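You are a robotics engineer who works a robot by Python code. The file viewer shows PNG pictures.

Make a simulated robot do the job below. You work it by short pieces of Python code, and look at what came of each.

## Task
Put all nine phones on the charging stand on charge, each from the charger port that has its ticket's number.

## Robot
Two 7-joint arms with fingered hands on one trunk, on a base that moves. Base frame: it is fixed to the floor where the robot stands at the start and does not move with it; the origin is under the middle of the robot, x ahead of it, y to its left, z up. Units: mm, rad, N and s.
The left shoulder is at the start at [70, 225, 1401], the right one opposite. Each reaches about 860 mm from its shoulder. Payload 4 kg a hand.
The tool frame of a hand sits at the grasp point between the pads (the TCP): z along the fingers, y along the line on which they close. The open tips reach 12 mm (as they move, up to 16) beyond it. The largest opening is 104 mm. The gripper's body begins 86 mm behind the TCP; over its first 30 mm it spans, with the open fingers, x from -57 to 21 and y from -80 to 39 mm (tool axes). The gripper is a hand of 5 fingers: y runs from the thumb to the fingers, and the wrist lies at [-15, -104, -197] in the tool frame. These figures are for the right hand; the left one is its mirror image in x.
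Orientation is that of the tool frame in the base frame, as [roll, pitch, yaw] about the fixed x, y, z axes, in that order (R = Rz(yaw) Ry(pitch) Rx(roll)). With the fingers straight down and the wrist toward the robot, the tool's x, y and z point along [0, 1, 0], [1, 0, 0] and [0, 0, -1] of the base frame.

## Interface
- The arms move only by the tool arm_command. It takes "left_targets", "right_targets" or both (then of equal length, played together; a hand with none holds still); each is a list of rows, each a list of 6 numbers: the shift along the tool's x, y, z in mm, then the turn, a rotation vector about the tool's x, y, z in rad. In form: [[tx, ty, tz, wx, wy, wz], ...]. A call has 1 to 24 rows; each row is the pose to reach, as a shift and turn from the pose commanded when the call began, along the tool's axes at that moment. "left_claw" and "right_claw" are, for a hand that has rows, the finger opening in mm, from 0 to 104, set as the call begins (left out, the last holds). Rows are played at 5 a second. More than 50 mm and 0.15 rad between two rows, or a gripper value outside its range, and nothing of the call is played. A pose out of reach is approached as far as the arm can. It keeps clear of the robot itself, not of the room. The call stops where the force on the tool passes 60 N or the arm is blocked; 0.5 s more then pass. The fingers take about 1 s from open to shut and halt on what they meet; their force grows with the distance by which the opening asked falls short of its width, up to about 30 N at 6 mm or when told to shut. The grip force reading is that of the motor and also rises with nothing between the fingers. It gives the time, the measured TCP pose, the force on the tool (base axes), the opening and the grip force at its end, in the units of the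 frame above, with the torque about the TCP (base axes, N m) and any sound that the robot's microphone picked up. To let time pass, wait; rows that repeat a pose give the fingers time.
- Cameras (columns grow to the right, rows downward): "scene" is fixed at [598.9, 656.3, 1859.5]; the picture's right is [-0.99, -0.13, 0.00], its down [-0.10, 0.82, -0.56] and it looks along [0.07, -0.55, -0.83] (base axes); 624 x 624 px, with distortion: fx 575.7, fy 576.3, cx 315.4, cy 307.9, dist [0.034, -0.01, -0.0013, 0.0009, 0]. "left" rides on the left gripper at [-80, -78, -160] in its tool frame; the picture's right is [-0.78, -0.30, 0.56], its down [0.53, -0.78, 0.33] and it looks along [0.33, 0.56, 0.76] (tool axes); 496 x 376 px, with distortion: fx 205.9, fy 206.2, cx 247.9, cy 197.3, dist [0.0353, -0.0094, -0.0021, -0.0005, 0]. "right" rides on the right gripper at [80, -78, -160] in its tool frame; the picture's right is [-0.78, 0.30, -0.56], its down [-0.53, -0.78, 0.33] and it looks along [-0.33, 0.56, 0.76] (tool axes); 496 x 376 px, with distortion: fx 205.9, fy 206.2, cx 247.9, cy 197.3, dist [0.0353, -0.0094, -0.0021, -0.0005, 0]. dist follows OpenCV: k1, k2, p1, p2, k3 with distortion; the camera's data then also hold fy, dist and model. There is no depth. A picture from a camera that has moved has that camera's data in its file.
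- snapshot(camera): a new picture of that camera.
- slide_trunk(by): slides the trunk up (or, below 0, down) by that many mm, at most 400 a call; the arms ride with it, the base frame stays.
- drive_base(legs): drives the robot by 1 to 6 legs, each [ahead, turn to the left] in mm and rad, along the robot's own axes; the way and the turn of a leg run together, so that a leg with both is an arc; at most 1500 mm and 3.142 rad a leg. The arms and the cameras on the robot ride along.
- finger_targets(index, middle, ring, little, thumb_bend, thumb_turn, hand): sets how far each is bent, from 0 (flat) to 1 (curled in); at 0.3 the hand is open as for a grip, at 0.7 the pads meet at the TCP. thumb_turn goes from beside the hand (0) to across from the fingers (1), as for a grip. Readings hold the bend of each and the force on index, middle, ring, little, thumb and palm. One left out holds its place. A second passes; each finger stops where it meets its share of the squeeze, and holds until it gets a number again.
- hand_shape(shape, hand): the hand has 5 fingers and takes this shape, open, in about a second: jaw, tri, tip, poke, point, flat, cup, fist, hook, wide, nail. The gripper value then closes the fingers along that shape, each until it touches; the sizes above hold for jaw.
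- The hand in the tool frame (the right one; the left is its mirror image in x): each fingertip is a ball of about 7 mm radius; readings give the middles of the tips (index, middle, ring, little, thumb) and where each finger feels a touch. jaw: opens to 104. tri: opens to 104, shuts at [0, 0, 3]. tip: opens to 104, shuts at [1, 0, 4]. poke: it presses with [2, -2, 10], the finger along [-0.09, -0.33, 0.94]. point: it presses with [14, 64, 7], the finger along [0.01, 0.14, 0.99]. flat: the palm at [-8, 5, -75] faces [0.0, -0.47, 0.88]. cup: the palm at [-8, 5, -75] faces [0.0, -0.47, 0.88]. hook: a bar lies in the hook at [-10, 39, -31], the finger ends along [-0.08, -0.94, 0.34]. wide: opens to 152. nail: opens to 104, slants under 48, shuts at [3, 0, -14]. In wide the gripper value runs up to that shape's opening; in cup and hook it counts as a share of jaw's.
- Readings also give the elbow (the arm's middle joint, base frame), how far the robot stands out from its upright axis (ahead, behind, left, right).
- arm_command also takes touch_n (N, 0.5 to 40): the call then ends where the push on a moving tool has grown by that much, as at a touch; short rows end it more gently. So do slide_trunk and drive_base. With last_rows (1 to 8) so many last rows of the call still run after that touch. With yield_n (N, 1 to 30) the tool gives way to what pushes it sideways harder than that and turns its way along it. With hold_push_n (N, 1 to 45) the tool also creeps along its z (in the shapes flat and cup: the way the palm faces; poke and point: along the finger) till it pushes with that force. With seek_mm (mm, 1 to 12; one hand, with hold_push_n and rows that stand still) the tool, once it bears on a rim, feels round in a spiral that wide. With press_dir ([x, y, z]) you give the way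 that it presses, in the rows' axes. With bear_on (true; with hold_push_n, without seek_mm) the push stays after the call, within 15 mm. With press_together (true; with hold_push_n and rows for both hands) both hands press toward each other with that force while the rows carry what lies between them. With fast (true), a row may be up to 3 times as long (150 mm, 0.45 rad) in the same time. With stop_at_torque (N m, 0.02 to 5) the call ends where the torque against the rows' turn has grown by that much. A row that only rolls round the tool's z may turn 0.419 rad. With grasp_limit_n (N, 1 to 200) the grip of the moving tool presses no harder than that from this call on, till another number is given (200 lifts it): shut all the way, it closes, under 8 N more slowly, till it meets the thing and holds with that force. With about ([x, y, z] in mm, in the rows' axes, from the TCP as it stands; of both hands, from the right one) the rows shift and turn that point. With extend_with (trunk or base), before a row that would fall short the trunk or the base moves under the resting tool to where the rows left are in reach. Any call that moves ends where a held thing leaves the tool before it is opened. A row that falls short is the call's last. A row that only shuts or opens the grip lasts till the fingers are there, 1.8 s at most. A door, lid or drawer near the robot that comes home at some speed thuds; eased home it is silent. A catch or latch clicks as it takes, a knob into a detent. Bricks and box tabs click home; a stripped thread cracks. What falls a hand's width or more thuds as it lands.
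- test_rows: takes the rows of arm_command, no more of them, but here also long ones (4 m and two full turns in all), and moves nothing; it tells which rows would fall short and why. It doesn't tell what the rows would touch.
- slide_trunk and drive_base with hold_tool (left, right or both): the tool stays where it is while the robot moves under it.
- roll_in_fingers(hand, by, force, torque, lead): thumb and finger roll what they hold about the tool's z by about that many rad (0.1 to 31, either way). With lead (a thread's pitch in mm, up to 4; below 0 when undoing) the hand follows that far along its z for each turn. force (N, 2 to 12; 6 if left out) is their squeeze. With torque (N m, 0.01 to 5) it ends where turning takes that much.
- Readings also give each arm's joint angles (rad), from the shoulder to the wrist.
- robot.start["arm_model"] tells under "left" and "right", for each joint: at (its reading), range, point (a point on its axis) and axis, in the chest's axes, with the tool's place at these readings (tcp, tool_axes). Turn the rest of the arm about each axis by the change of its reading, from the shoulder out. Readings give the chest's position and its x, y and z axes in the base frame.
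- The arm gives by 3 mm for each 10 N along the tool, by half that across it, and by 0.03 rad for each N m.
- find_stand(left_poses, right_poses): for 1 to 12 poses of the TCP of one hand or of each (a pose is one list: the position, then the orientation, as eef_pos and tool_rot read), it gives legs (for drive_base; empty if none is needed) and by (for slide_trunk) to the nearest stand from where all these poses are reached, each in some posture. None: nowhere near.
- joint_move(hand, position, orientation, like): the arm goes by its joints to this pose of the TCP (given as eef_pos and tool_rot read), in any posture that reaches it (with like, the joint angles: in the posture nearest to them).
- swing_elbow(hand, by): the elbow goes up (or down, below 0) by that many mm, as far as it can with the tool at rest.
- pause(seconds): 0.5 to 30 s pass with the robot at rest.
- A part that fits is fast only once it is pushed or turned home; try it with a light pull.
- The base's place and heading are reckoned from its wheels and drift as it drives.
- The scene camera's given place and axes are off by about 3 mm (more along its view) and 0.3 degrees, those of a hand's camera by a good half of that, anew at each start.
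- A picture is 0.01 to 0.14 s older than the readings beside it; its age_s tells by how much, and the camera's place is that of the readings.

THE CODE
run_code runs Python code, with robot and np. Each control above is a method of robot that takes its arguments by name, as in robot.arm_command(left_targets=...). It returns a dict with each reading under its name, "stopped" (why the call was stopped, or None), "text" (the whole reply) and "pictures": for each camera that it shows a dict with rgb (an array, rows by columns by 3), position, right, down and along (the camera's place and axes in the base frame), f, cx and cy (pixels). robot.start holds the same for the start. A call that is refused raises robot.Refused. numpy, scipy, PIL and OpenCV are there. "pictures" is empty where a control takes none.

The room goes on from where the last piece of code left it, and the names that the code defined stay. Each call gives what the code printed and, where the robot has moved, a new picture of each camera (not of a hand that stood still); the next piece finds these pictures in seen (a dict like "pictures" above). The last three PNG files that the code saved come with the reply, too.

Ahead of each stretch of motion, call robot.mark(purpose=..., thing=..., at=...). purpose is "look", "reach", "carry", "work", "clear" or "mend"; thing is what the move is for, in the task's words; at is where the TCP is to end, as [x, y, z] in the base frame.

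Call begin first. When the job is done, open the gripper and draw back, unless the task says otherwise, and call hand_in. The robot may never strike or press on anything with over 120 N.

Request:
begin()

```text
The code runs in /workdir/runs/start0.
time: 0.0
left_eef_pos: [486.0, 170.3, 1285.2]
left_tool_rot: [3.141, 0.0, 1.571]
left_force: [1.0, 0.6, 0.1]
left_wrist_torque: [-0.03, 0.0, 0.0]
left_width: 103.5
left_grip_force: 0.1
left_shape: jaw
left_bend: [0.3, 0.3, 0.3, 0.3, 0.3, 0.97]
left_finger forces: [0.0, 0.1, 0.0, 0.0, 0.1, 0.0]
left_fingertips: [[-6.4, 58.2, 2.8], [10.6, 59.2, 4.2], [28.6, 60.0, 0.2], [43.1, 56.6, -19.0], [0.3, -59.2, 2.3]]
left_joint angles: [1.361, 0.841, -1.03, 2.204, 1.049, -1.754, 1.161]
left_elbow: [299.3, 462.7, 1364.9]
right_eef_pos: [531.6, -299.8, 1221.7]
right_tool_rot: [3.141, -0.001, 1.571]
right_force: [0.2, 0.6, 0.1]
right_wrist_torque: [-0.01, -0.02, 0.0]
right_width: 103.7
right_grip_force: 0.0
right_shape: jaw
right_bend: [0.3, 0.3, 0.3, 0.3, 0.3, 0.97]
right_finger forces: [0.0, 0.0, 0.0, 0.0, 0.1, 0.0]
right_fingertips: [[5.3, 57.8, 3.0], [-11.8, 58.7, 3.4], [-28.4, 59.2, 0.3], [-42.6, 57.6, -18.8], [-0.1, -59.0, 2.5]]
right_joint angles: [0.606, 0.304, 0.098, 2.042, 0.339, -2.009, 0.059]
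right_elbow: [266.0, -325.4, 1154.8]
trunk travel left (down, up): [-896.0, 44.0]
robot x, y, heading: [-0.2, -1.7, 0.001]
stands out: [608.0, 270.0, 535.0, 386.0]
chest position: [-0.9, 0.2, 1400.6]
chest axes: [[1.0, 0.0, -0.0002], [0.0, 1.0, 0.0], [0.0002, 0.0, 1.0]]
at 0 s; pictures: scene, right, left
```

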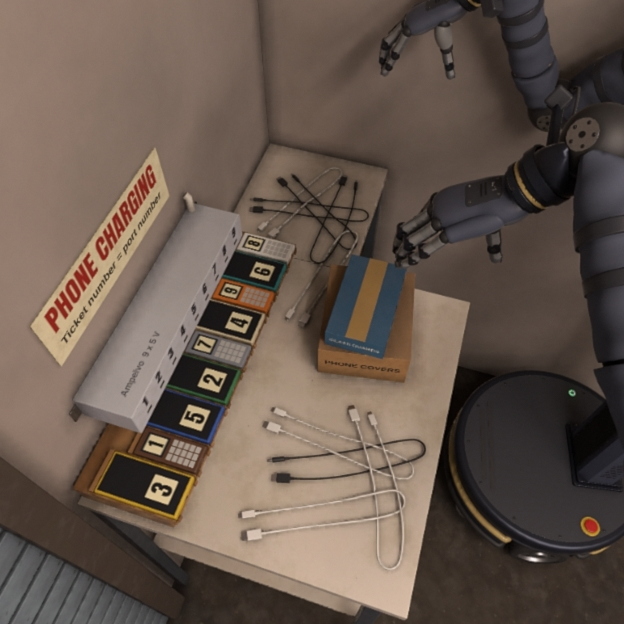

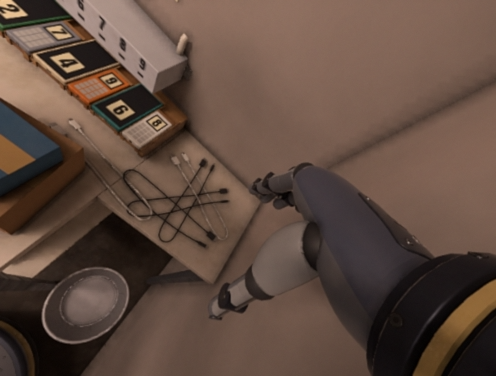

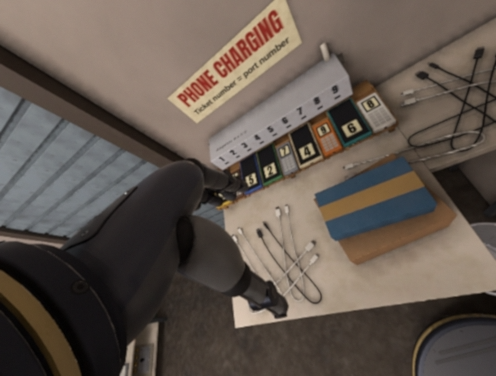

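```python
import numpy as np, cv2, os
from PIL import Image
print(robot.start.keys())
for k,v in robot.start['pictures'].items():
    print(k, {a:(b if a!='rgb' else b.shape) for a,b in v.items()})
print(robot.start['arm_model'])
print(os.getcwd(), os.listdir('.'))
def crop(pic, box, s, name, interp=cv2.INTER_CUBIC):
    im=pic['rgb'] if isinstance(pic,dict) else pic
    x0,y0,x1,y1=box
    c=cv2.resize(np.ascontiguousarray(im[y0:y1,x0:x1]),None,fx=s,fy=s,interpolation=interp)
    Image.fromarray(c).save(name)
P0=robot.start['pictures']
crop(P0['scene'],(60,170,320,540),4,'a.png')
crop(P0['scene'],(220,380,450,590),6,'b.png')
crop(P0['scene'],(220,140,420,350),6,'c.png')
```

```text
dict_keys(['stopped', 'text', 'time', 'left_eef_pos', 'left_tool_rot', 'left_force', 'left_wrist_torque', 'left_width', 'left_grip_force', 'left_shape', 'left_bend', 'left_finger forces', 'left_fingertips', 'left_joint angles', 'left_elbow', 'right_eef_pos', 'right_tool_rot', 'right_force', 'right_wrist_torque', 'right_width', 'right_grip_force', 'right_shape', 'right_bend', 'right_finger forces', 'right_fingertips', 'right_joint angles', 'right_elbow', 'trunk travel left (down, up)', 'robot x, y, heading', 'stands out', 'chest position', 'chest axes', 'pictures', 'arm_model'])
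scene {'position': array([ 598.9,  656.3, 1859.5]), 'right': array([-0.992 , -0.1262,  0.    ]), 'down': array([-0.1049,  0.8246, -0.5558]), 'along': array([ 0.0701, -0.5514, -0.8313]), 'f': 575.7, 'cx': 315.4, 'cy': 307.9, 'fy': 576.3, 'dist': array([ 0.034 , -0.01  , -0.0013,  0.0009,  0.    ]), 'model': 'radial', 'age_s': 0.087, 'rgb': (624, 624, 3)}
right {'position': array([ 453.5, -219.8, 1381.3]), 'right': array([ 0.2971, -0.7773,  0.5546]), 'down': array([-0.7773, -0.5342, -0.3324]), 'along': array([ 0.5546, -0.3323, -0.7629]), 'f': 205.9, 'cx': 247.9, 'cy': 197.3, 'fy': 206.2, 'dist': array([ 0.0353, -0.0094, -0.0021, -0.0005,  0.    ]), 'model': 'radial', 'age_s': 0.046, 'rgb': (376, 496, 3)}
left {'position': array([ 409. ,   91.1, 1446.3]), 'right': array([-0.2953, -0.7769, -0.5561]), 'down': array([-0.7767,  0.5342, -0.3339]), 'along': array([ 0.5565,  0.3332, -0.7611]), 'f': 205.9, 'cx': 247.9, 'cy': 197.3, 'fy': 206.2, 'dist': array([ 0.0353, -0.0094, -0.0021, -0.0005,  0.    ]), 'model': 'radial', 'age_s': 0.035, 'rgb': (376, 496, 3)}
{'left': {'at': [1.36188, 0.84142, -1.02957, 2.2047, 1.04929, -1.75371, 1.16134], 'range': [[-1.15192, 2.96706], [-0.40143, 2.56563], [-2.56563, 2.56563], [0.03491, 2.51327], [-2.86234, 2.86234], [-2.00713, 2.00713], [-3.00197, 3.00197]], 'point': [[69.7, 155.0, 0.1], [69.7, 225.0, 0.1], [134.3, 298.8, -13.6], [299.5, 459.6, -38.0], [338.9, 375.4, 1.9], [381.8, 185.3, 82.3], [414.9, 185.3, 38.4]], 'axis': [[0.0, -1.0, 0.0], [0.2072, 0.0, 0.9783], [-0.6519, -0.7456, 0.138], [0.1982, -0.3433, -0.9181], [-0.2036, 0.9018, -0.3811], [-0.7326, -0.3986, -0.5518], [-0.6016, 0.0, 0.7988]], 'slides': [False, False, False, False, False, False, False], 'tcp': [486.2, 170.3, -115.0], 'tool_axes': [[-0.0005, 1.0, -0.0004], [1.0, 0.0005, -0.0002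], [-0.0002, -0.0004, -1.0]]}, 'right': {'at': [0.60545, 0.30351, 0.09739, 2.04221, 0.33912, -2.00835, 0.05882], 'range': [[-1.15192, 2.96706], [-0.40143, 2.56563], [-2.56563, 2.56563], [0.03491, 2.51327], [-2.86234, 2.86234], [-2.00713, 2.00713], [-3.00197, 3.00197]], 'point': [[69.7, -155.0, 0.1], [69.7, -225.0, 0.1], [123.5, -254.6, -77.6], [265.1, -325.5, -247.0], [328.4, -326.4, -168.1], [427.0, -315.2, 17.9], [460.0, -315.2, -26.0]], 'axis': [[0.0, -1.0, 0.0], [-0.8221, 0.0, -0.5693], [0.5433, -0.2988, -0.7846], [-0.2492, -0.9498, 0.1892], [0.4676, 0.0531, 0.8824], [0.0471, -0.9983, 0.0351], [0.6014, 0.0003, -0.7989]], 'slides': [False, False, False, False, False, False, False], 'tcp': [531.3, -300.1, -179.4], 'tool_axes': [[-0.0001, 1.0, 0.0003], [1.0, 0.0001, -0.0005], [-0.0005, 0.0003, -1.0]]}}
/workdir/runs/start0 ['now.json', '.link', '.new', '.mark', '.shown', 'printed.txt', 'pics']
at 0 s; pictures: a.png, b.png, c.png
```

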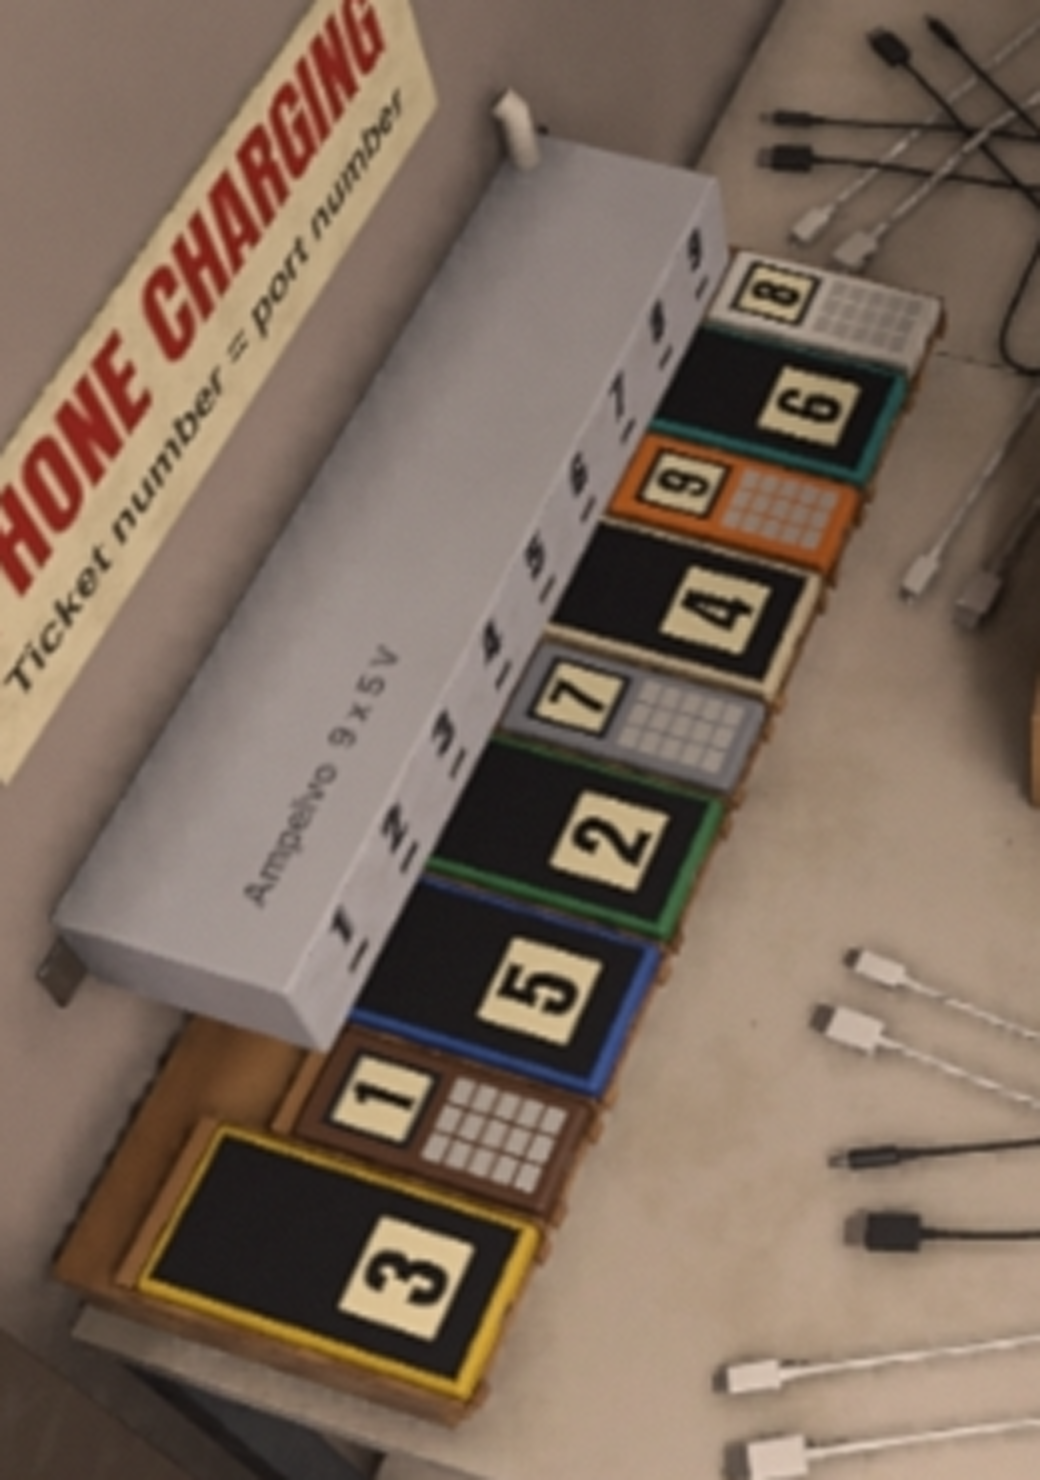

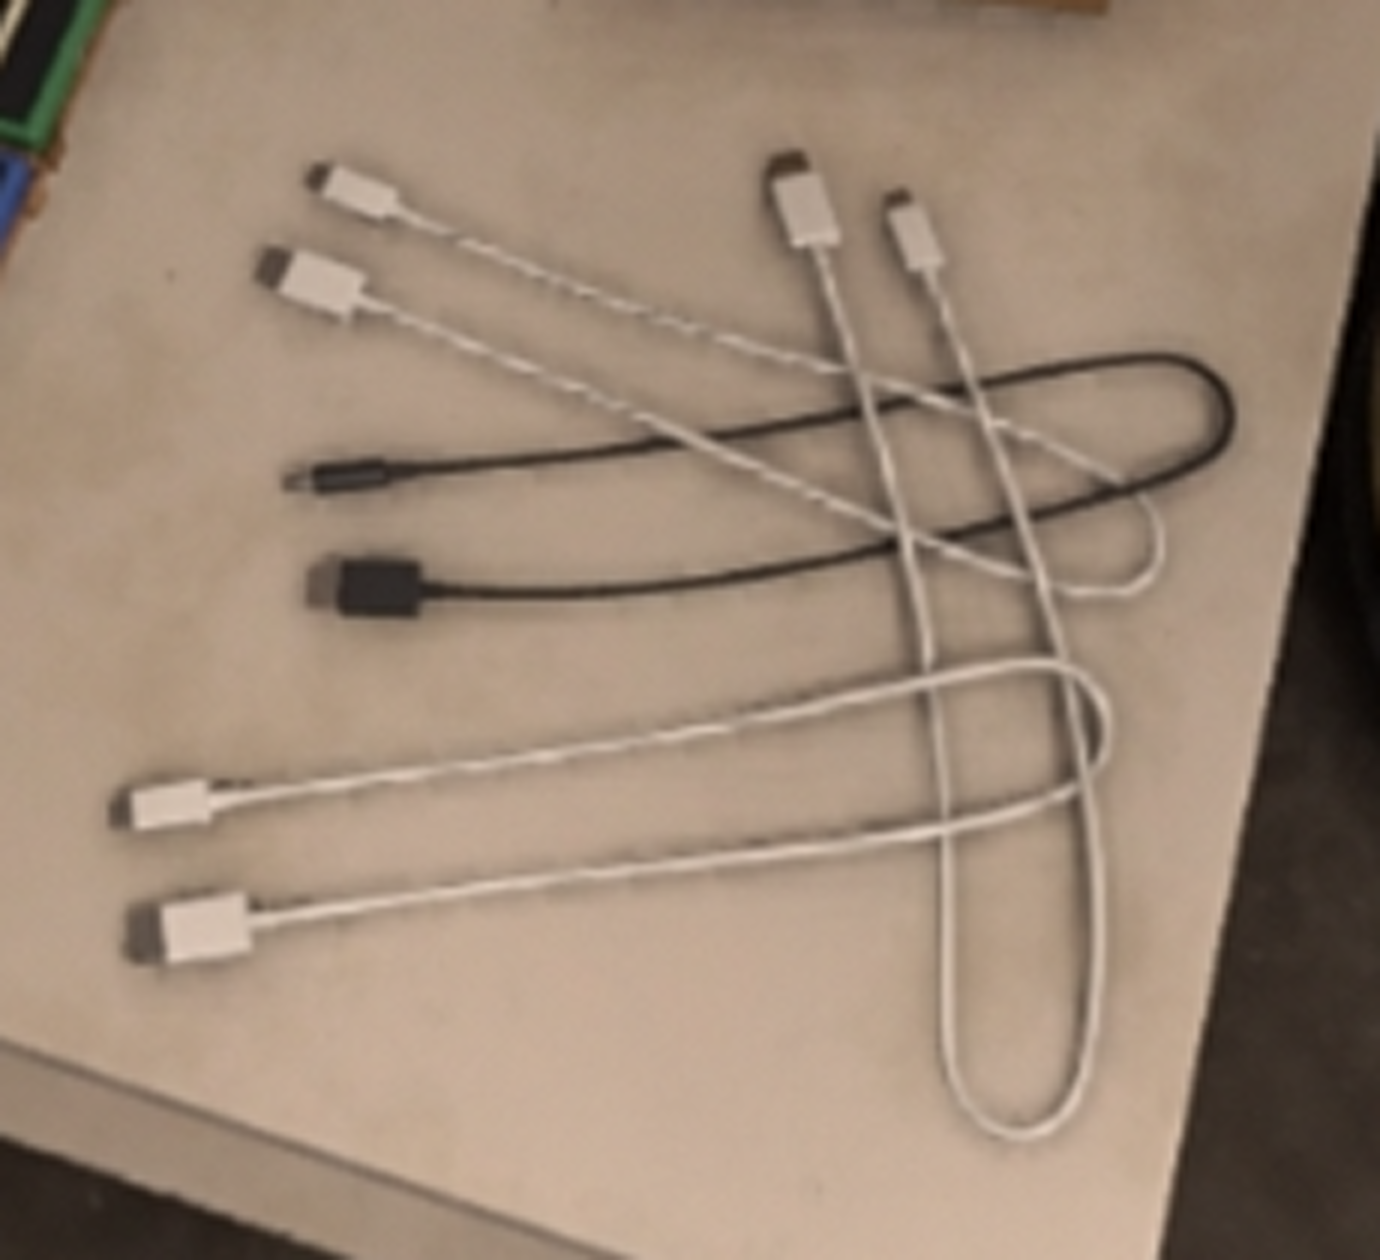

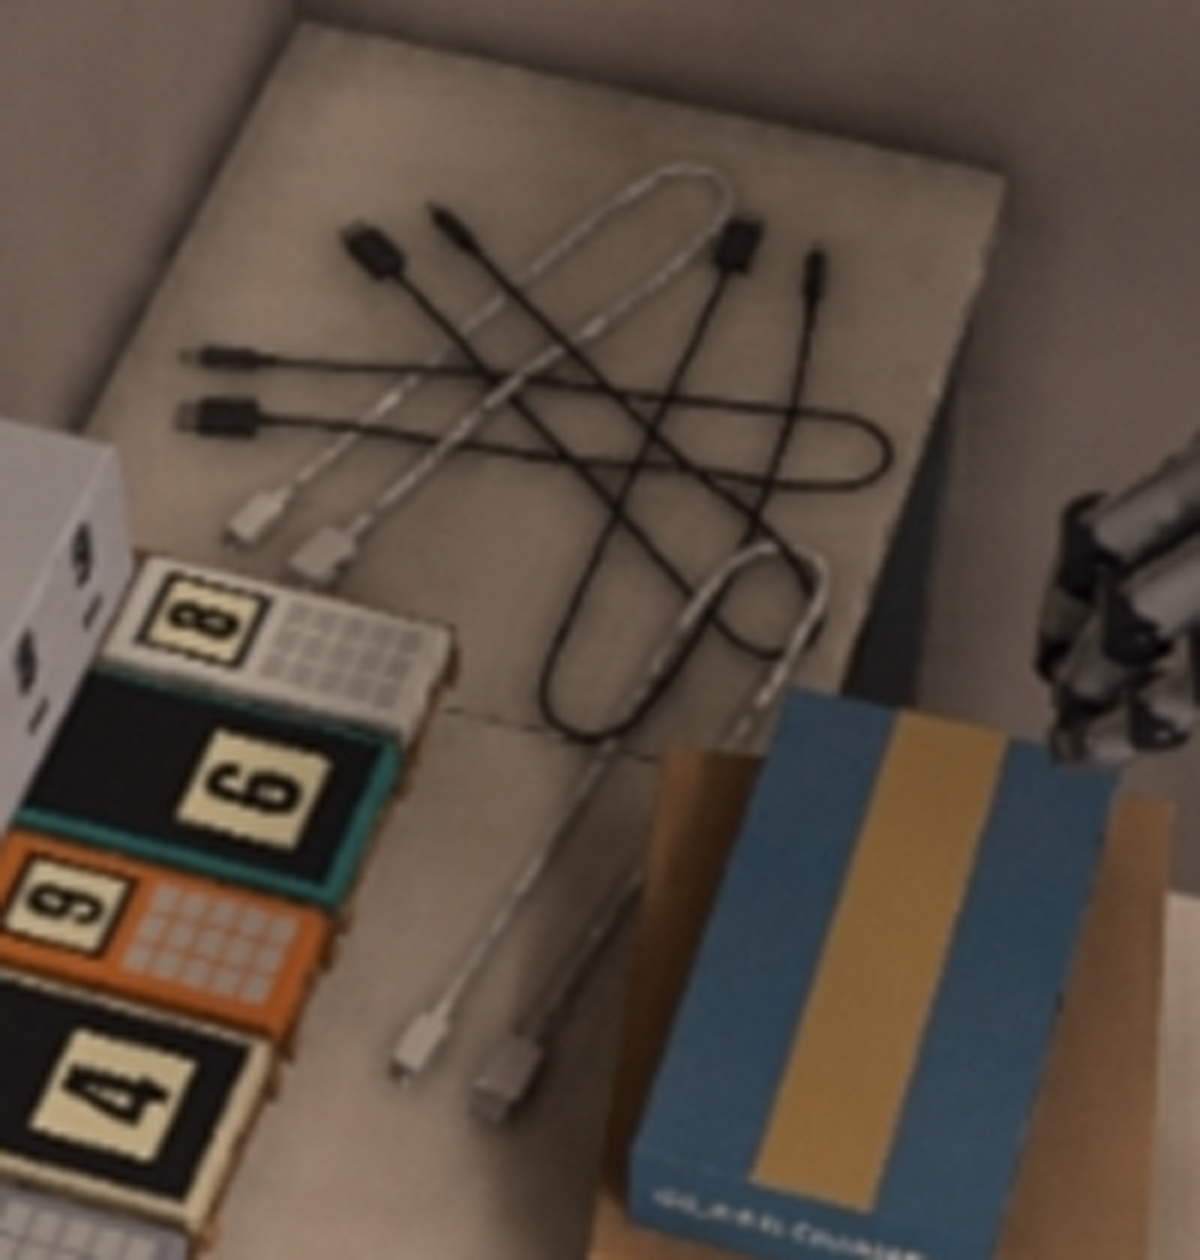

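```python
from scipy.spatial.transform import Rotation as Rot
from scipy.optimize import least_squares
def camK(p): return np.array([[p['f'],0,p['cx']],[0,p['fy'],p['cy']],[0,0,1.]])
def camR(p):
    M=np.array([p['right'],p['down'],p['along']],float)
    u,s,vt=np.linalg.svd(M); return u@vt
def proj(p,X):
    X=np.atleast_2d(np.array(X,float))
    c=(X-p['position'])@camR(p).T
    x=c[:,0]/c[:,2]; y=c[:,1]/c[:,2]
    k1,k2,p1,p2,k3=p['dist']; r2=x*x+y*y
    f=1+k1*r2+k2*r2*r2+k3*r2**3
    xd=x*f+2*p1*x*y+p2*(r2+2*x*x); yd=y*f+p1*(r2+2*y*y)+2*p2*x*y
    return np.stack([p['f']*xd+p['cx'],p['fy']*yd+p['cy']],1)
def ray(p,uv):
    uv=np.array(uv,float).reshape(-1,1,2)
    n=cv2.undistortPointsIter(uv,camK(p),np.array(p['dist'],float),None,None,(3,50,1e-9)).reshape(-1,2)
    d=np.c_[n,np.ones(len(n))]@camR(p)
    d/=np.linalg.norm(d,axis=1,keepdims=True)
    return d if len(d)>1 else d[0]
def onplane(p,uv,p0,n):
    d=np.atleast_2d(ray(p,uv)); n=np.array(n,float)
    t=((np.array(p0)-p['position'])@n)/(d@n)
    r=p['position']+d*t[:,None]
    return r if len(r)>1 else r[0]
def onz(p,uv,z): return onplane(p,uv,[0,0,z],[0,0,1])
def tri(obs):
    A=np.zeros((3,3));b=np.zeros(3)
    for p,uv in obs:
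        d=ray(p,uv); M=np.eye(3)-np.outer(d,d); A+=M; b+=M@p['position']
    X=np.linalg.solve(A,b)
    r=least_squares(lambda X:np.concatenate([proj(p,X)[0]-np.array(uv) for p,uv in obs]),X)
    return r.x, np.round(r.fun,1)
def gcrop(pic, box, s, name, step=10, pts=None, gain=1.0):
    im=pic['rgb'] if isinstance(pic,dict) else pic
    x0,y0,x1,y1=[int(v) for v in box]
    M=np.array([[s,0,(0.5-x0)*s-0.5],[0,s,(0.5-y0)*s-0.5]],float)
    c=cv2.warpAffine(np.ascontiguousarray(im),M,(int((x1-x0)*s),int((y1-y0)*s)),flags=cv2.INTER_CUBIC)
    if gain!=1: c=np.clip(c.astype(float)*gain,0,255).astype(np.uint8)
    c=np.ascontiguousarray(c)
    if step:
        for x in range((x0//step+1)*step,x1,step):
            X=int((x-x0+.5)*s); cv2.line(c,(X,0),(X,8),(0,255,255),1); cv2.putText(c,str(x),(X-12,20),0,0.4,(0,255,255),1)
            for y in range((y0//step+1)*step,y1,step):
                Y=int((y-y0+.5)*s); cv2.circle(c,(X,Y),1,(0,255,255),-1)
        for y in range((y0//step+1)*step,y1,step):
            Y=int((y-y0+.5)*s); cv2.line(c,(0,Y),(8,Y),(0,255,255),1); cv2.putText(c,str(y),(10,Y+4),0,0.4,(0,255,255),1)
    if pts is not None:
        for u,v in np.atleast_2d(pts):
            cv2.drawMarker(c,(int(round((u-x0+.5)*s-.5)),int(round((v-y0+.5)*s-.5))),(255,0,0),cv2.MARKER_CROSS,9,1)
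    if name: Image.fromarray(c).save(name)
    return c
np.set_printoptions(suppress=True,precision=2,linewidth=150)
gcrop(P0['left'],(195,30,425,230),6,'a.png')
gcrop(P0['right'],(0,0,270,290),5,'b.png')
gcrop(P0['left'],(200,160,400,340),6,'c.png')
```

```text
at 0 s; pictures: a.png, b.png, c.png
```

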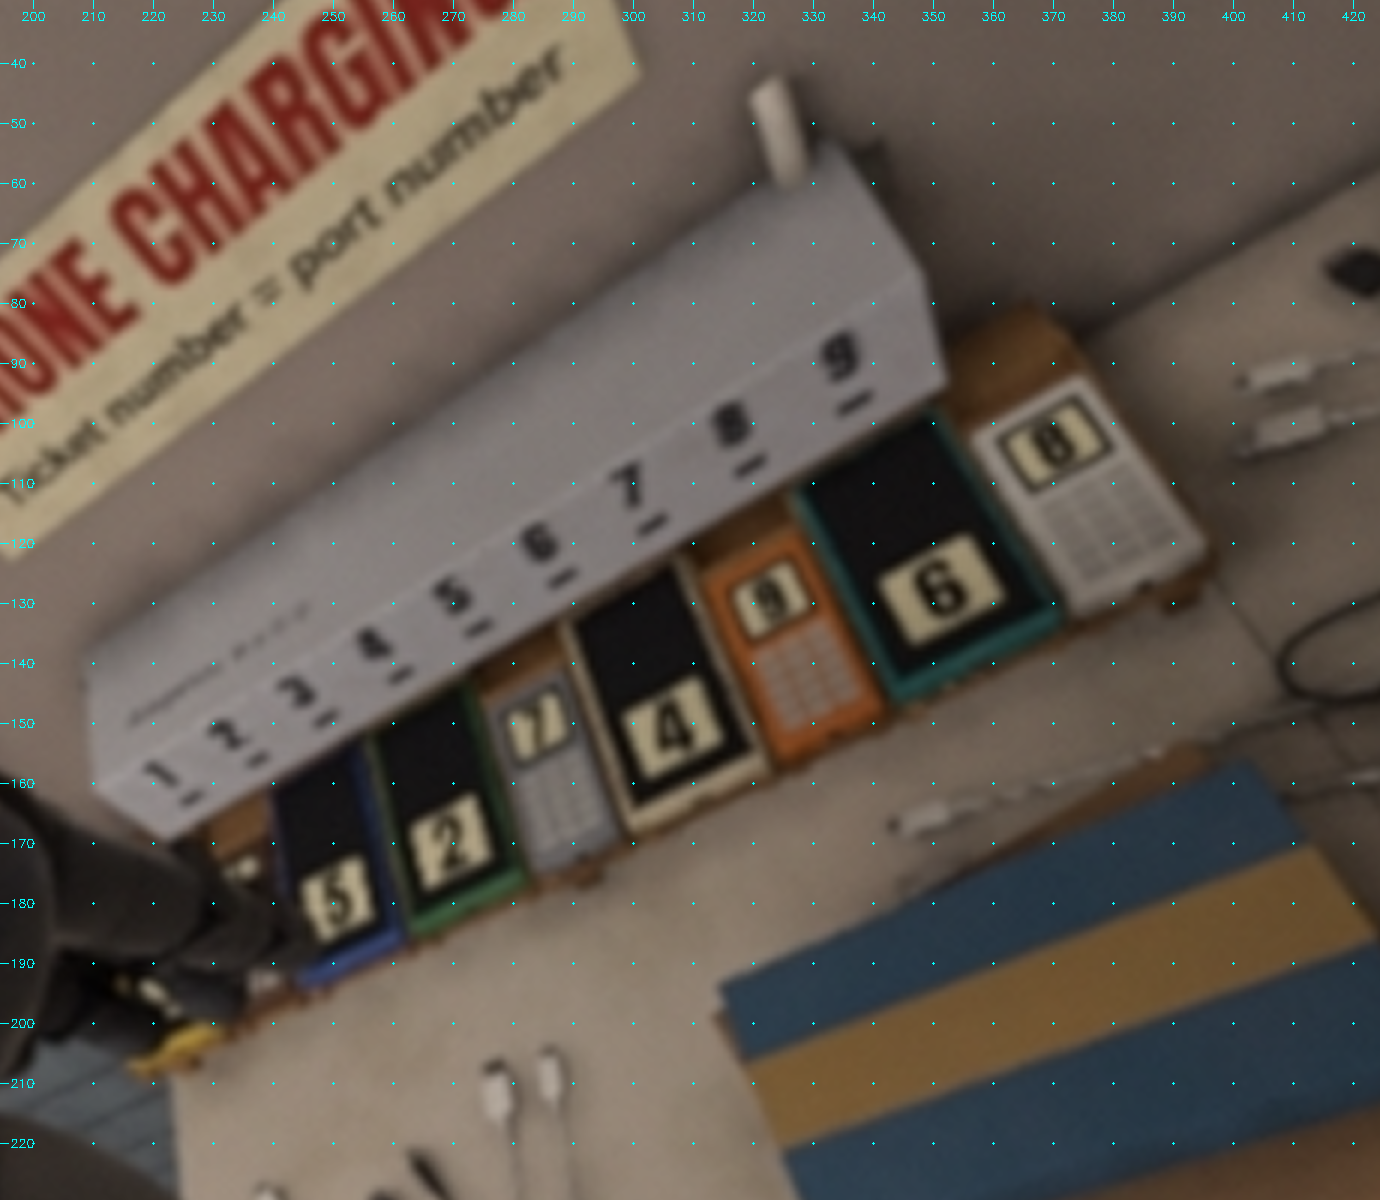

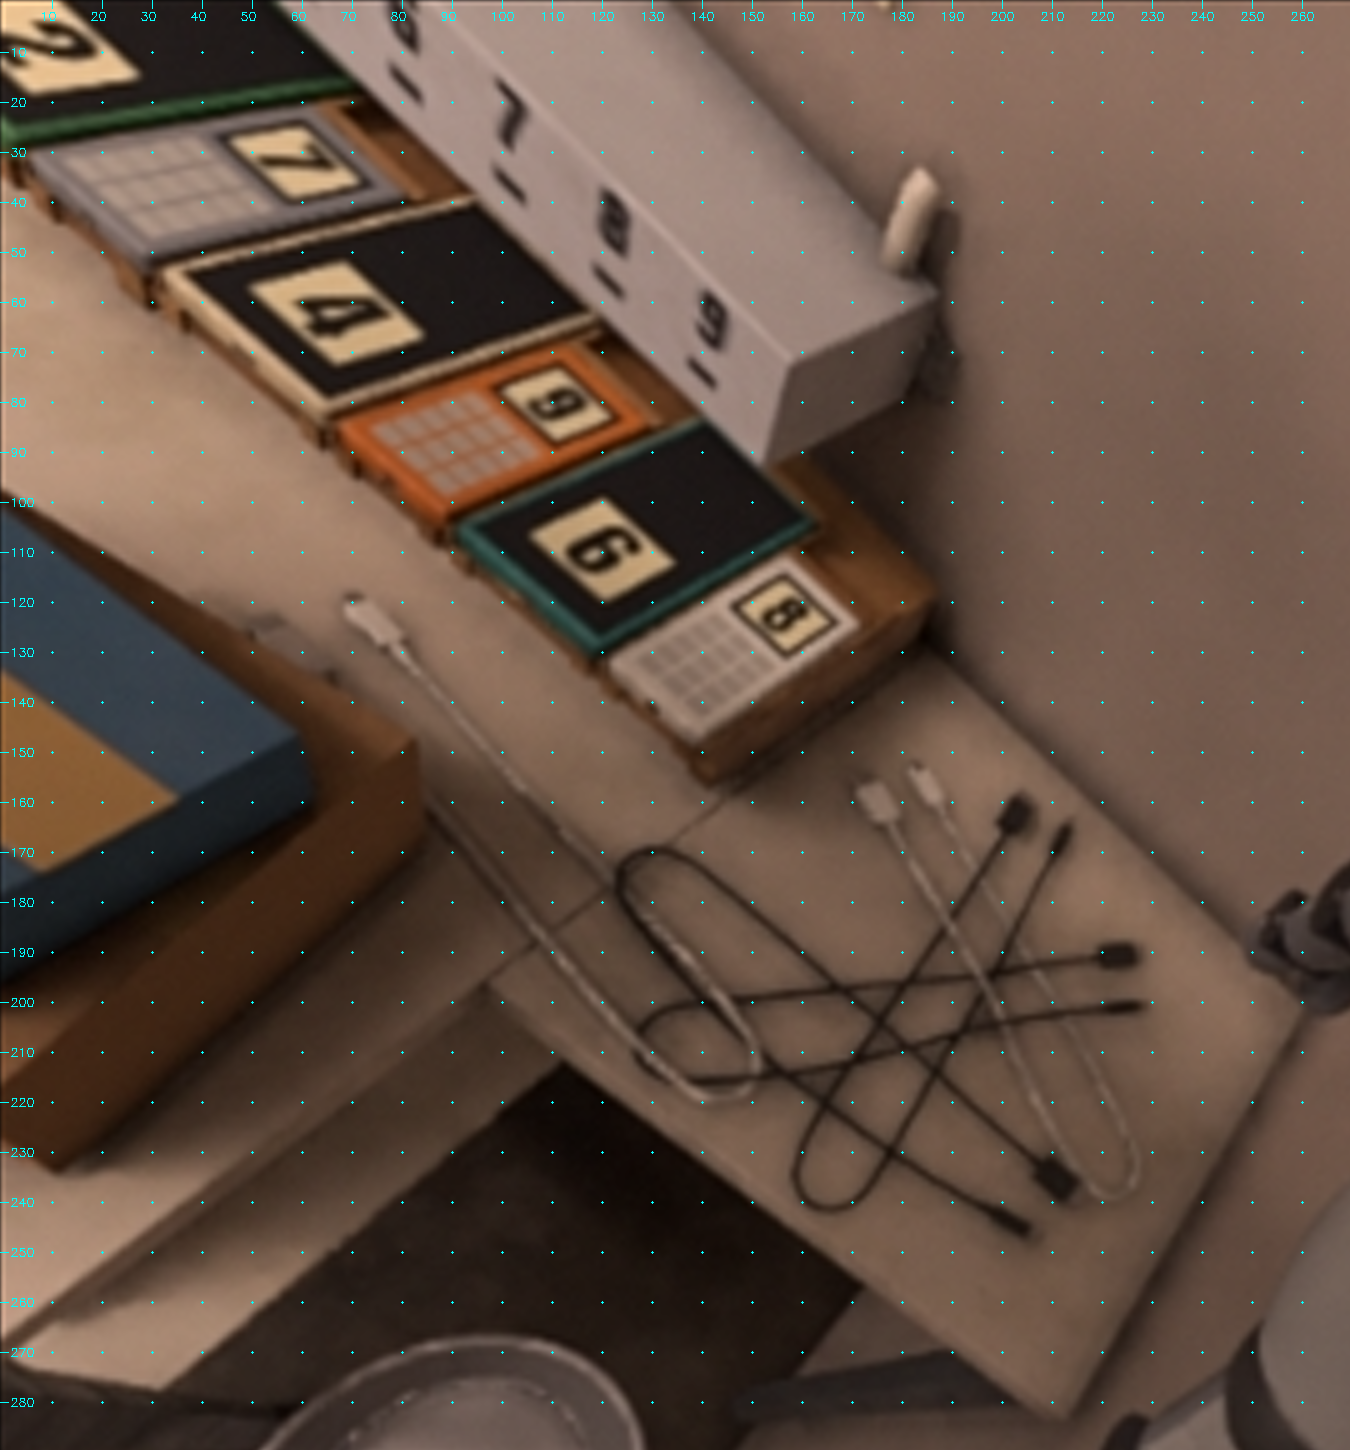

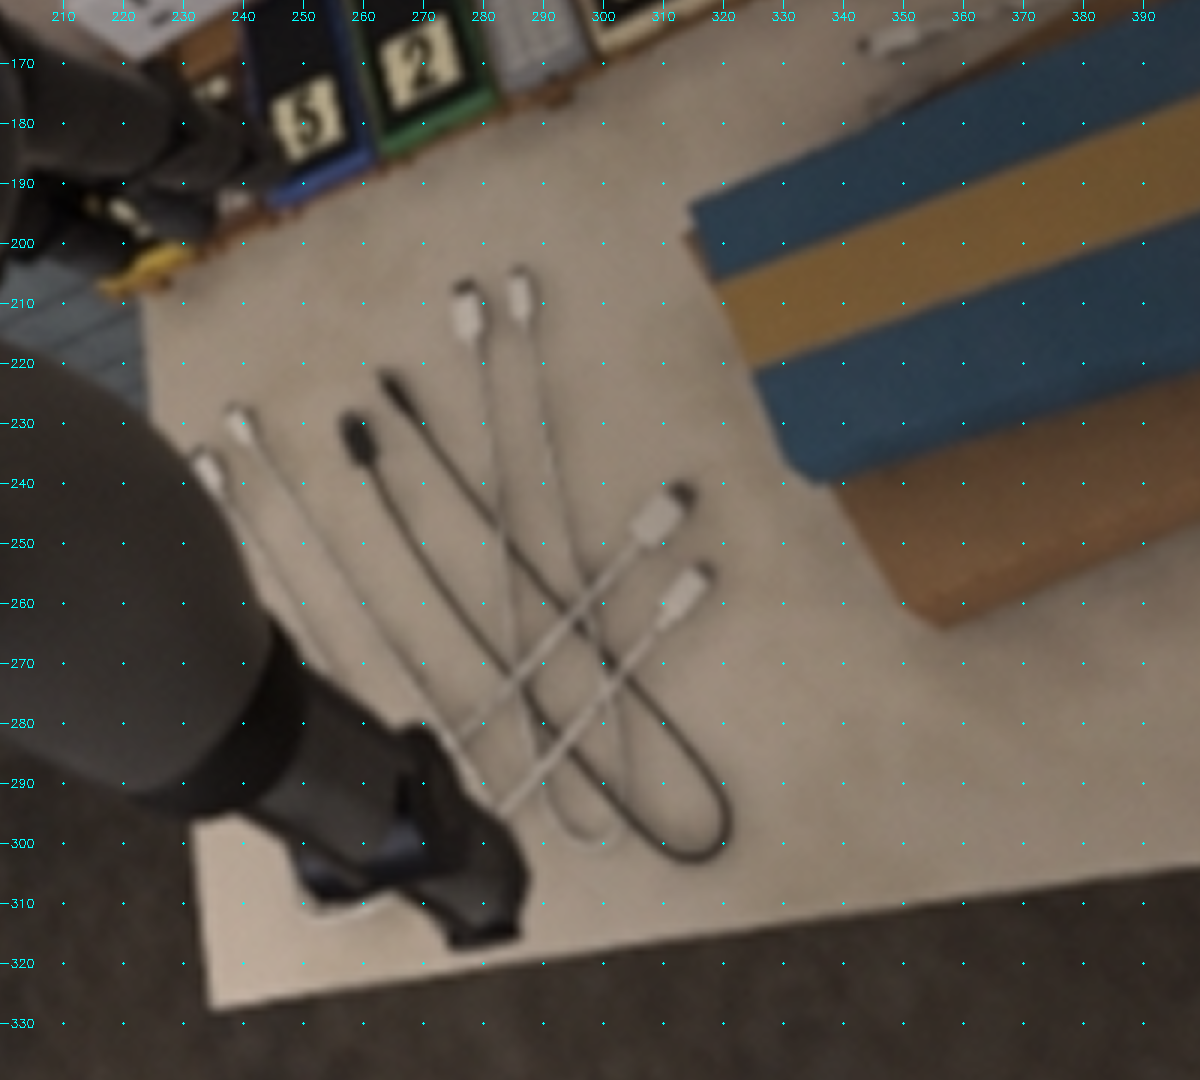

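```python
def cp(off,s): return lambda X,Y: (off[0]+(X+.5)/s-.5, off[1]+(Y+.5)/s-.5)
sa=cp((60,170),4); sb=cp((220,380),6); sc=cp((220,140),6)
la=cp((195,30),6); lc=cp((200,160),6); rb=cp((0,0),5)
S,L,R_=P0['scene'],P0['left'],P0['right']
ps={1:(358,955),2:(408,857),3:(457,762),4:(502,674),5:(545,588),6:(587,508),7:(626,431),8:(665,357),9:(700,288)}
pl={1:(190,799),2:(256,760),3:(326,719),4:(399,675),5:(478,629),6:(562,579),7:(652,526),8:(750,468),9:(855,404)}
pr={6:(406,89),7:(510,187),8:(609,282),9:(703,372)}
for k in ps:
    o=[(S,sa(*ps[k])),(L,la(*pl[k]))]+([(R_,rb(*pr[k]))] if k in pr else [])
    print('port',k,*tri(o))
print('chg top front R',*tri([(S,sa(716,178)),(L,la(922,268)),(R_,rb(792,362))]))
print('chg bot front R',*tri([(L,la(948,385)),(R_,rb(765,465))]))
print('chg top back R',*tri([(S,sa(535,133)),(L,la(830,143)),(R_,rb(935,292))]))
print('chg top front L',*tri([(S,sa(283,992)),(L,la(97,790))]))
print('chg bot front L',*tri([(S,sa(318,1050)),(L,la(165,840))]))
tk={8:[(775,291),(1055,443),(784,615)],6:[(808,405),(941,590),(602,550)],9:[(684,484),(770,601),(555,404)],4:[(716,622),(672,729),(335,312)],7:[(579,698),(538,724),(295,161)],2:[(610,840),(452,842)],5:[(541,992),(338,900)]}
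for k,v in tk.items():
    o=[(S,sa(*v[0])),(L,la(*v[1]))]+([(R_,rb(*v[2]))] if len(v)>2 else [])
    print('ticket',k,*tri(o))
print('table corner near-left',*tri([(S,(408,618)),(L,lc(210,1010))]))
print('plugs',*tri([(S,sb(320,285)),(L,lc(468,316))]),*tri([(S,sb(378,588)),(L,lc(358,442))]),*tri([(S,sb(805,208)),(L,lc(655,517))]))
print('plugs R',*tri([(S,sc(420,1042)),(L,la(925,818)),(R_,rb(370,620))]),*tri([(S,sc(228,417)),(R_,rb(1015,815))]),*tri([(S,sc(738,245)),(R_,rb(1053,1175))]))
print('table2 corner',*tri([(S,sc(1005,175)),(R_,rb(1065,1415))]))
print('blue box corners',*tri([(S,sc(790,688)),(L,la(1250,760)),(R_,rb(298,735))]),*tri([(S,sc(632,1150)),(L,lc(690,206))]))
```

```text
port 1 [ 910.39  313.38 1000.28] [ 0.5  0.7 -0.  -1.8]
port 2 [902.83 268.31 999.15] [ 0.5  0.7 -0.  -1.8]
port 3 [894.4  222.72 998.98] [ 0.6  0.9 -0.  -1.9]
port 4 [886.55 178.01 998.49] [ 0.6  0.9 -0.  -1.8]
port 5 [878.6  132.51 998.07] [ 0.6  1.1 -0.  -2. ]
port 6 [869.45  87.07 994.41] [ 1.4  2.   0.6 -1.3  1.4 -1.2]
port 7 [861.51  42.19 994.64] [ 1.3  2.   0.4 -1.5  1.1 -0.9]
port 8 [852.94  -3.17 994.77] [ 1.1  1.9  0.2 -1.5  0.9 -0.7]
port 9 [845.49 -48.29 994.06] [ 1.   1.7 -0.  -1.4  0.8 -0.5]
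chg top front R [ 840.04  -83.11 1035.74] [ 1.   1.6 -0.1 -0.8  1.  -0.6]
chg bot front R [839.51 -81.7  973.01] [-0.4 -0.5 -0.4  0.4]
chg top back R [ 933.66  -98.45 1037.64] [ 0.3  1.7  0.4 -1.6  0.1 -0.3]
chg top front L [ 920.55  346.56 1037.96] [ 0.5  0.7 -0.  -1.8]
chg bot front L [921.57 347.12 979.89] [ 0.7  0.9 -0.  -2.4]
ticket 8 [ 827.32 -115.48  914.39] [ 1.4  2.   0.  -1.4  1.2 -0.9]
ticket 6 [796.17 -43.35 914.13] [ 1.6  1.9  0.  -1.4  1.2 -1. ]
ticket 9 [849.99  13.17 914.37] [ 1.2  1.6  0.2 -1.4  1.  -0.8]
ticket 4 [819.78  87.3  911.16] [ 0.9  0.7 -0.3 -0.3  0.8 -0.5]
ticket 7 [873.69 140.55 915.19] [ 1.2  1.2  0.1 -0.9  1.1 -0.9]
ticket 2 [843.57 211.21 916.35] [ 0.6  0.7 -0.  -1.7]
ticket 5 [857.05 286.62 916.47] [ 0.5  0.5 -0.  -1.4]
table corner near-left [469.5  540.24 859.54] [ 1.2  0.3 -0.1 -2.3]
plugs [725.68 264.7  859.47] [ 0.8  0.7 -0.  -2. ] [693.78 353.71 859.81] [ 0.7  0.5 -0.  -1.7] [580.66 222.33 863.12] [ 1.   0.7 -0.  -1.8]
plugs R [730.89  14.79 857.65] [ 1.7  1.4 -0.2 -1.3  1.  -0.8] [ 852.24 -268.03  855.72] [ 0.8  0.9  1.4 -0.8] [ 661.38 -384.27  859.02] [ 1.2  1.   1.4 -1. ]
table2 corner [ 554.91 -444.96  853.18] [ 1.6  1.   1.3 -1.2]
blue box corners [615.18 -54.6  983.73] [ 1.9  1.6 -0.  -1.1  0.8 -0.8] [647.52 125.23 984.41] [ 1.   1.1 -0.  -2. ]
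at 0 s; pictures: none, as the robot has not moved
```

```python
print({k:robot.start[k] for k in ['left_eef_pos','left_tool_rot','right_eef_pos','right_tool_rot','robot x, y, heading','chest position']})
gcrop(S,(60,480,460,624),3.4,'a.png',step=20,gain=1.8)
gcrop(S,(400,0,624,624),2.3,'b.png',step=20,gain=1.8)
gcrop(R_,(0,150,260,376),5,'c.png',step=20,gain=1.8)
```

```text
{'left_eef_pos': [486.0, 170.3, 1285.2], 'left_tool_rot': [3.141, 0.0, 1.571], 'right_eef_pos': [531.6, -299.8, 1221.7], 'right_tool_rot': [3.141, -0.001, 1.571], 'robot x, y, heading': [-0.2, -1.7, 0.001], 'chest position': [-0.9, 0.2, 1400.6]}
at 0 s; pictures: a.png, b.png, c.png
```

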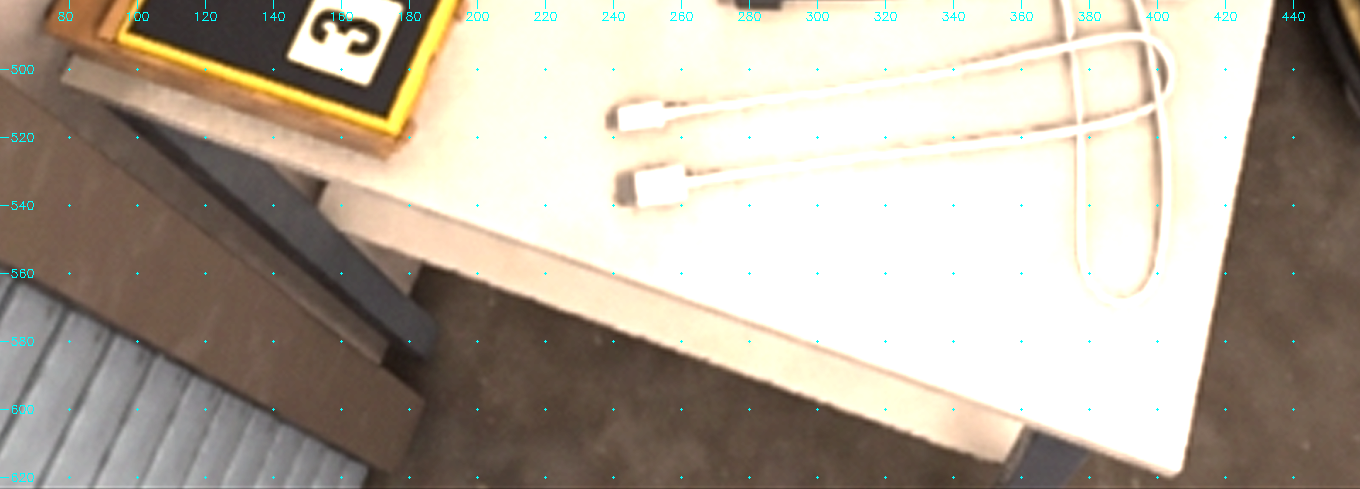

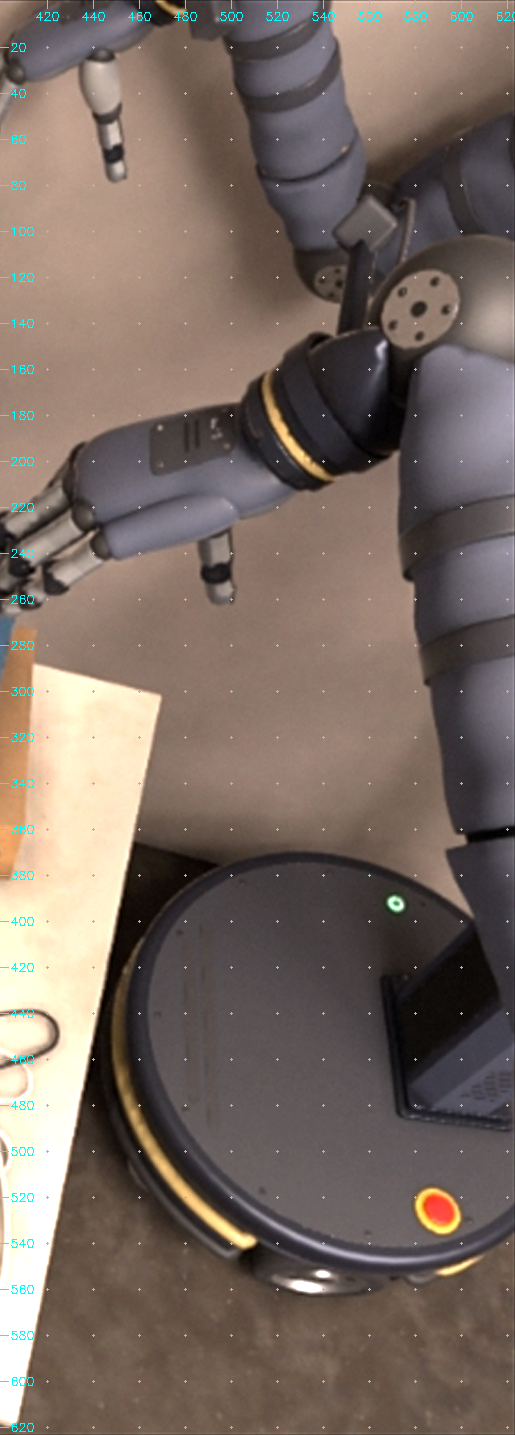

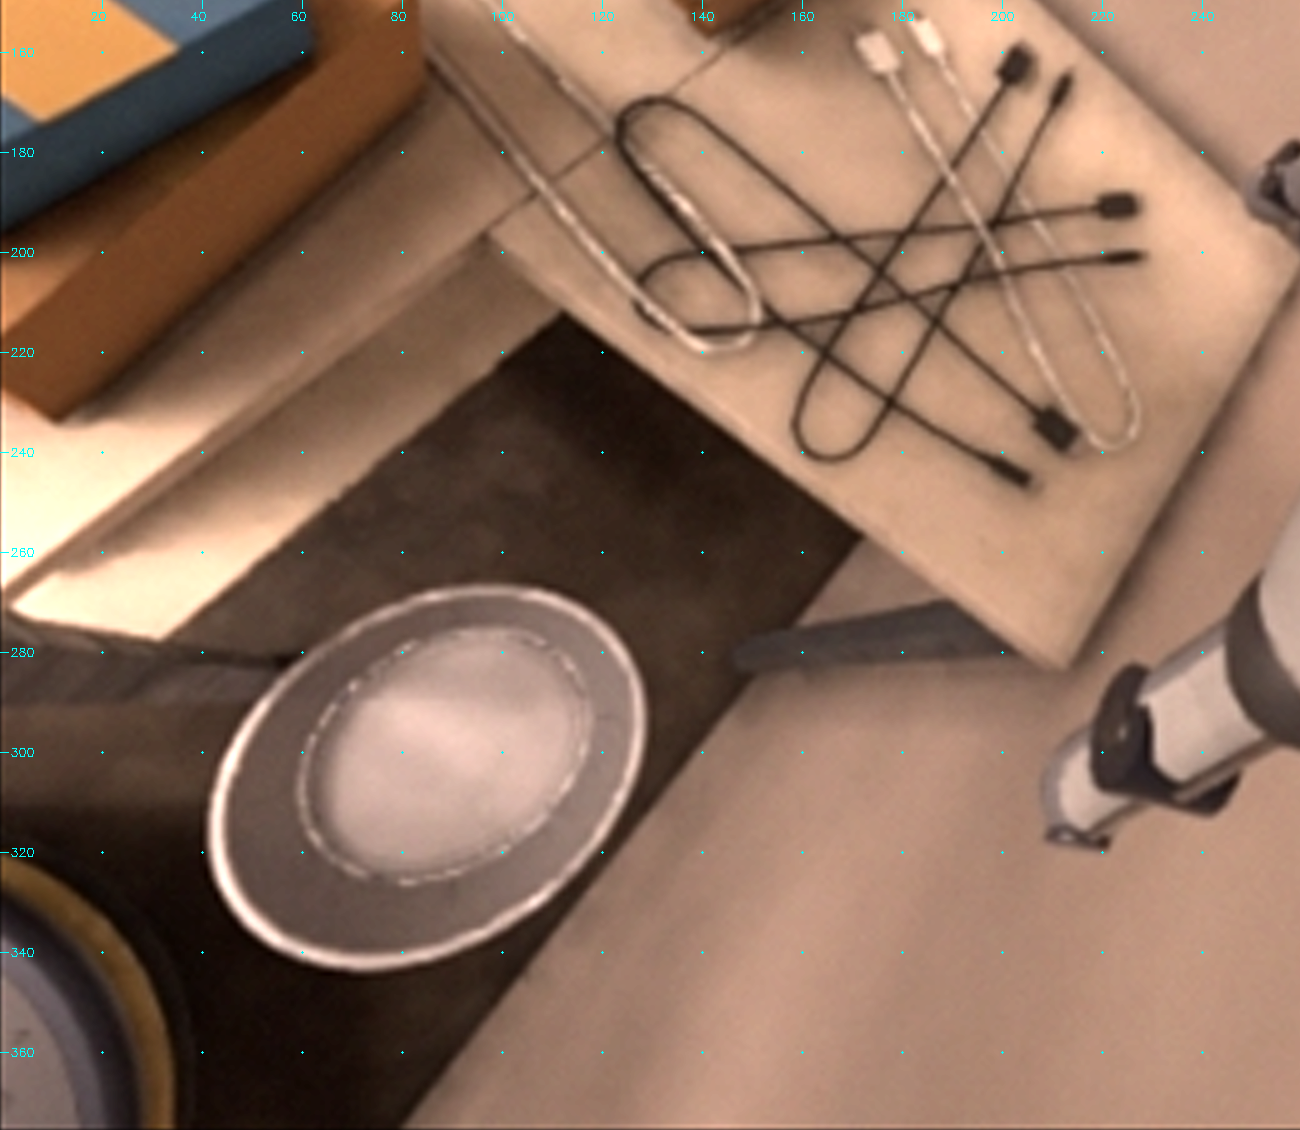

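```python
ang=np.radians(-10.2)
nU=np.array([np.cos(ang),np.sin(ang),0]); tV=np.array([-np.sin(ang),np.cos(ang),0]); eZ=np.array([0,0,1.])
W=np.array([nU,tV,eZ])  # base->table
def uvz(X): return np.array(X)@W.T
def xyz(U): return np.array(U,float)@W
print('table corners',uvz(onz(S,[(407,618),(469.5,301.5),(78,503)],855)))
print('table2',uvz(onz(S,[sc(1005,175),sc(300,22)],855)), uvz(onz(R_,[(97,196),(213,283)],855)))
for z in (200,300,400,500,600,700):
    print(z,'shelf L',uvz(onz(S,[(155,543),(355,615)],z)).round(0).tolist(),'shelf R',uvz(onz(R_,[(32,277),(112,212)],z)).round(0).tolist())
for z in (250,300,350): print('bin',z,uvz(onz(R_,[(42,315),(128,295),(97,266),(72,343)],z)).round(0).tolist())
print('leg foot',uvz(onz(R_,[(58,286)],0)),uvz(onz(R_,[(147,281)],0)))
for z in (200,250,300,350): print('base',z,onz(S,[(464,450),(520,372),(540,540)],z).round(0).tolist(),'col',onz(S,[(567,425),(573,485)],z).round(0).tolist())
print('right wall',uvz(onz(R_,[(82,375),(171,257)],0)))
print('blue',uvz(onz(S,[sc(790,688),sc(1120,765),sc(632,1150),(386,349)],984)))
print('brown',uvz(onz(S,[sc(668,752),sc(1172,803),(318,360),(409,368)],935)))
print('brown corner',uvz(tri([(S,sc(668,752)),(L,la(1190,742)),(R_,rb(415,735))])[0]))
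print('door frame', uvz(onz(S,[(185,600),(175,618)],0)))
```

```text
table corners [[369.3  614.83 855.  ]
 [369.54  -1.51 855.  ]
 [940.39 613.34 855.  ]]
table2 [[ 629.16 -339.86  855.  ]
 [ 940.81 -340.63  855.  ]] [[ 620.45   -5.45  855.  ]
 [ 620.13 -339.02  855.  ]]
200 shelf L [[991.0, 555.0, 200.0], [429.0, 559.0, 200.0]] shelf R [[414.0, 64.0, 200.0], [770.0, 57.0, 200.0]]
300 shelf L [[960.0, 567.0, 300.0], [431.0, 571.0, 300.0]] shelf R [[420.0, 47.0, 300.0], [746.0, 41.0, 300.0]]
400 shelf L [[929.0, 579.0, 400.0], [434.0, 582.0, 400.0]] shelf R [[426.0, 30.0, 400.0], [722.0, 24.0, 400.0]]
500 shelf L [[898.0, 591.0, 500.0], [437.0, 594.0, 500.0]] shelf R [[432.0, 13.0, 500.0], [698.0, 8.0, 500.0]]
600 shelf L [[866.0, 603.0, 600.0], [439.0, 605.0, 600.0]] shelf R [[438.0, -4.0, 600.0], [674.0, -8.0, 600.0]]
700 shelf L [[835.0, 614.0, 700.0], [442.0, 617.0, 700.0]] shelf R [[444.0, -21.0, 700.0], [650.0, -25.0, 700.0]]
bin 250 [[343.0, -65.0, 250.0], [526.0, -256.0, 250.0], [552.0, -77.0, 250.0], [317.0, -210.0, 250.0]]
bin 300 [[349.0, -68.0, 300.0], [524.0, -250.0, 300.0], [549.0, -80.0, 300.0], [324.0, -206.0, 300.0]]
bin 350 [[355.0, -71.0, 350.0], [522.0, -245.0, 350.0], [546.0, -83.0, 350.0], [332.0, -203.0, 350.0]]
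leg foot [421.33  -5.81   0.  ] [ 635.53 -314.55    0.  ]
base 200 [[238.0, 3.0, 200.0], [56.0, -281.0, 200.0], [40.0, 230.0, 200.0]] col [[-71.0, -117.0, 200.0], [-67.0, 66.0, 200.0]]
base 250 [[249.0, 22.0, 250.0], [72.0, -253.0, 250.0], [56.0, 243.0, 250.0]] col [[-51.0, -93.0, 250.0], [-47.0, 84.0, 250.0]]
base 300 [[260.0, 42.0, 300.0], [88.0, -225.0, 300.0], [73.0, 255.0, 300.0]] col [[-31.0, -70.0, 300.0], [-27.0, 102.0, 300.0]]
base 350 [[270.0, 62.0, 350.0], [105.0, -197.0, 350.0], [90.0, 268.0, 350.0]] col [[-11.0, -47.0, 350.0], [-7.0, 120.0, 350.0]]
right wall [[ 208.12 -350.04    0.  ]
 [ 812.3  -338.09    0.  ]]
blue [[619.76  52.71 984.  ]
 [510.77  51.63 984.  ]
 [617.58 236.12 984.  ]
 [505.38 238.83 984.  ]]
brown [[659.95  52.69 935.  ]
 [492.82  22.97 935.  ]
 [619.85 269.66 935.  ]
 [458.46 235.98 935.  ]]
brown corner [655.17  57.42 938.74]
door frame [[901.43 645.57   0.  ]
 [909.24 695.5    0.  ]]
at 0 s; pictures: none, as the robot has not moved
```

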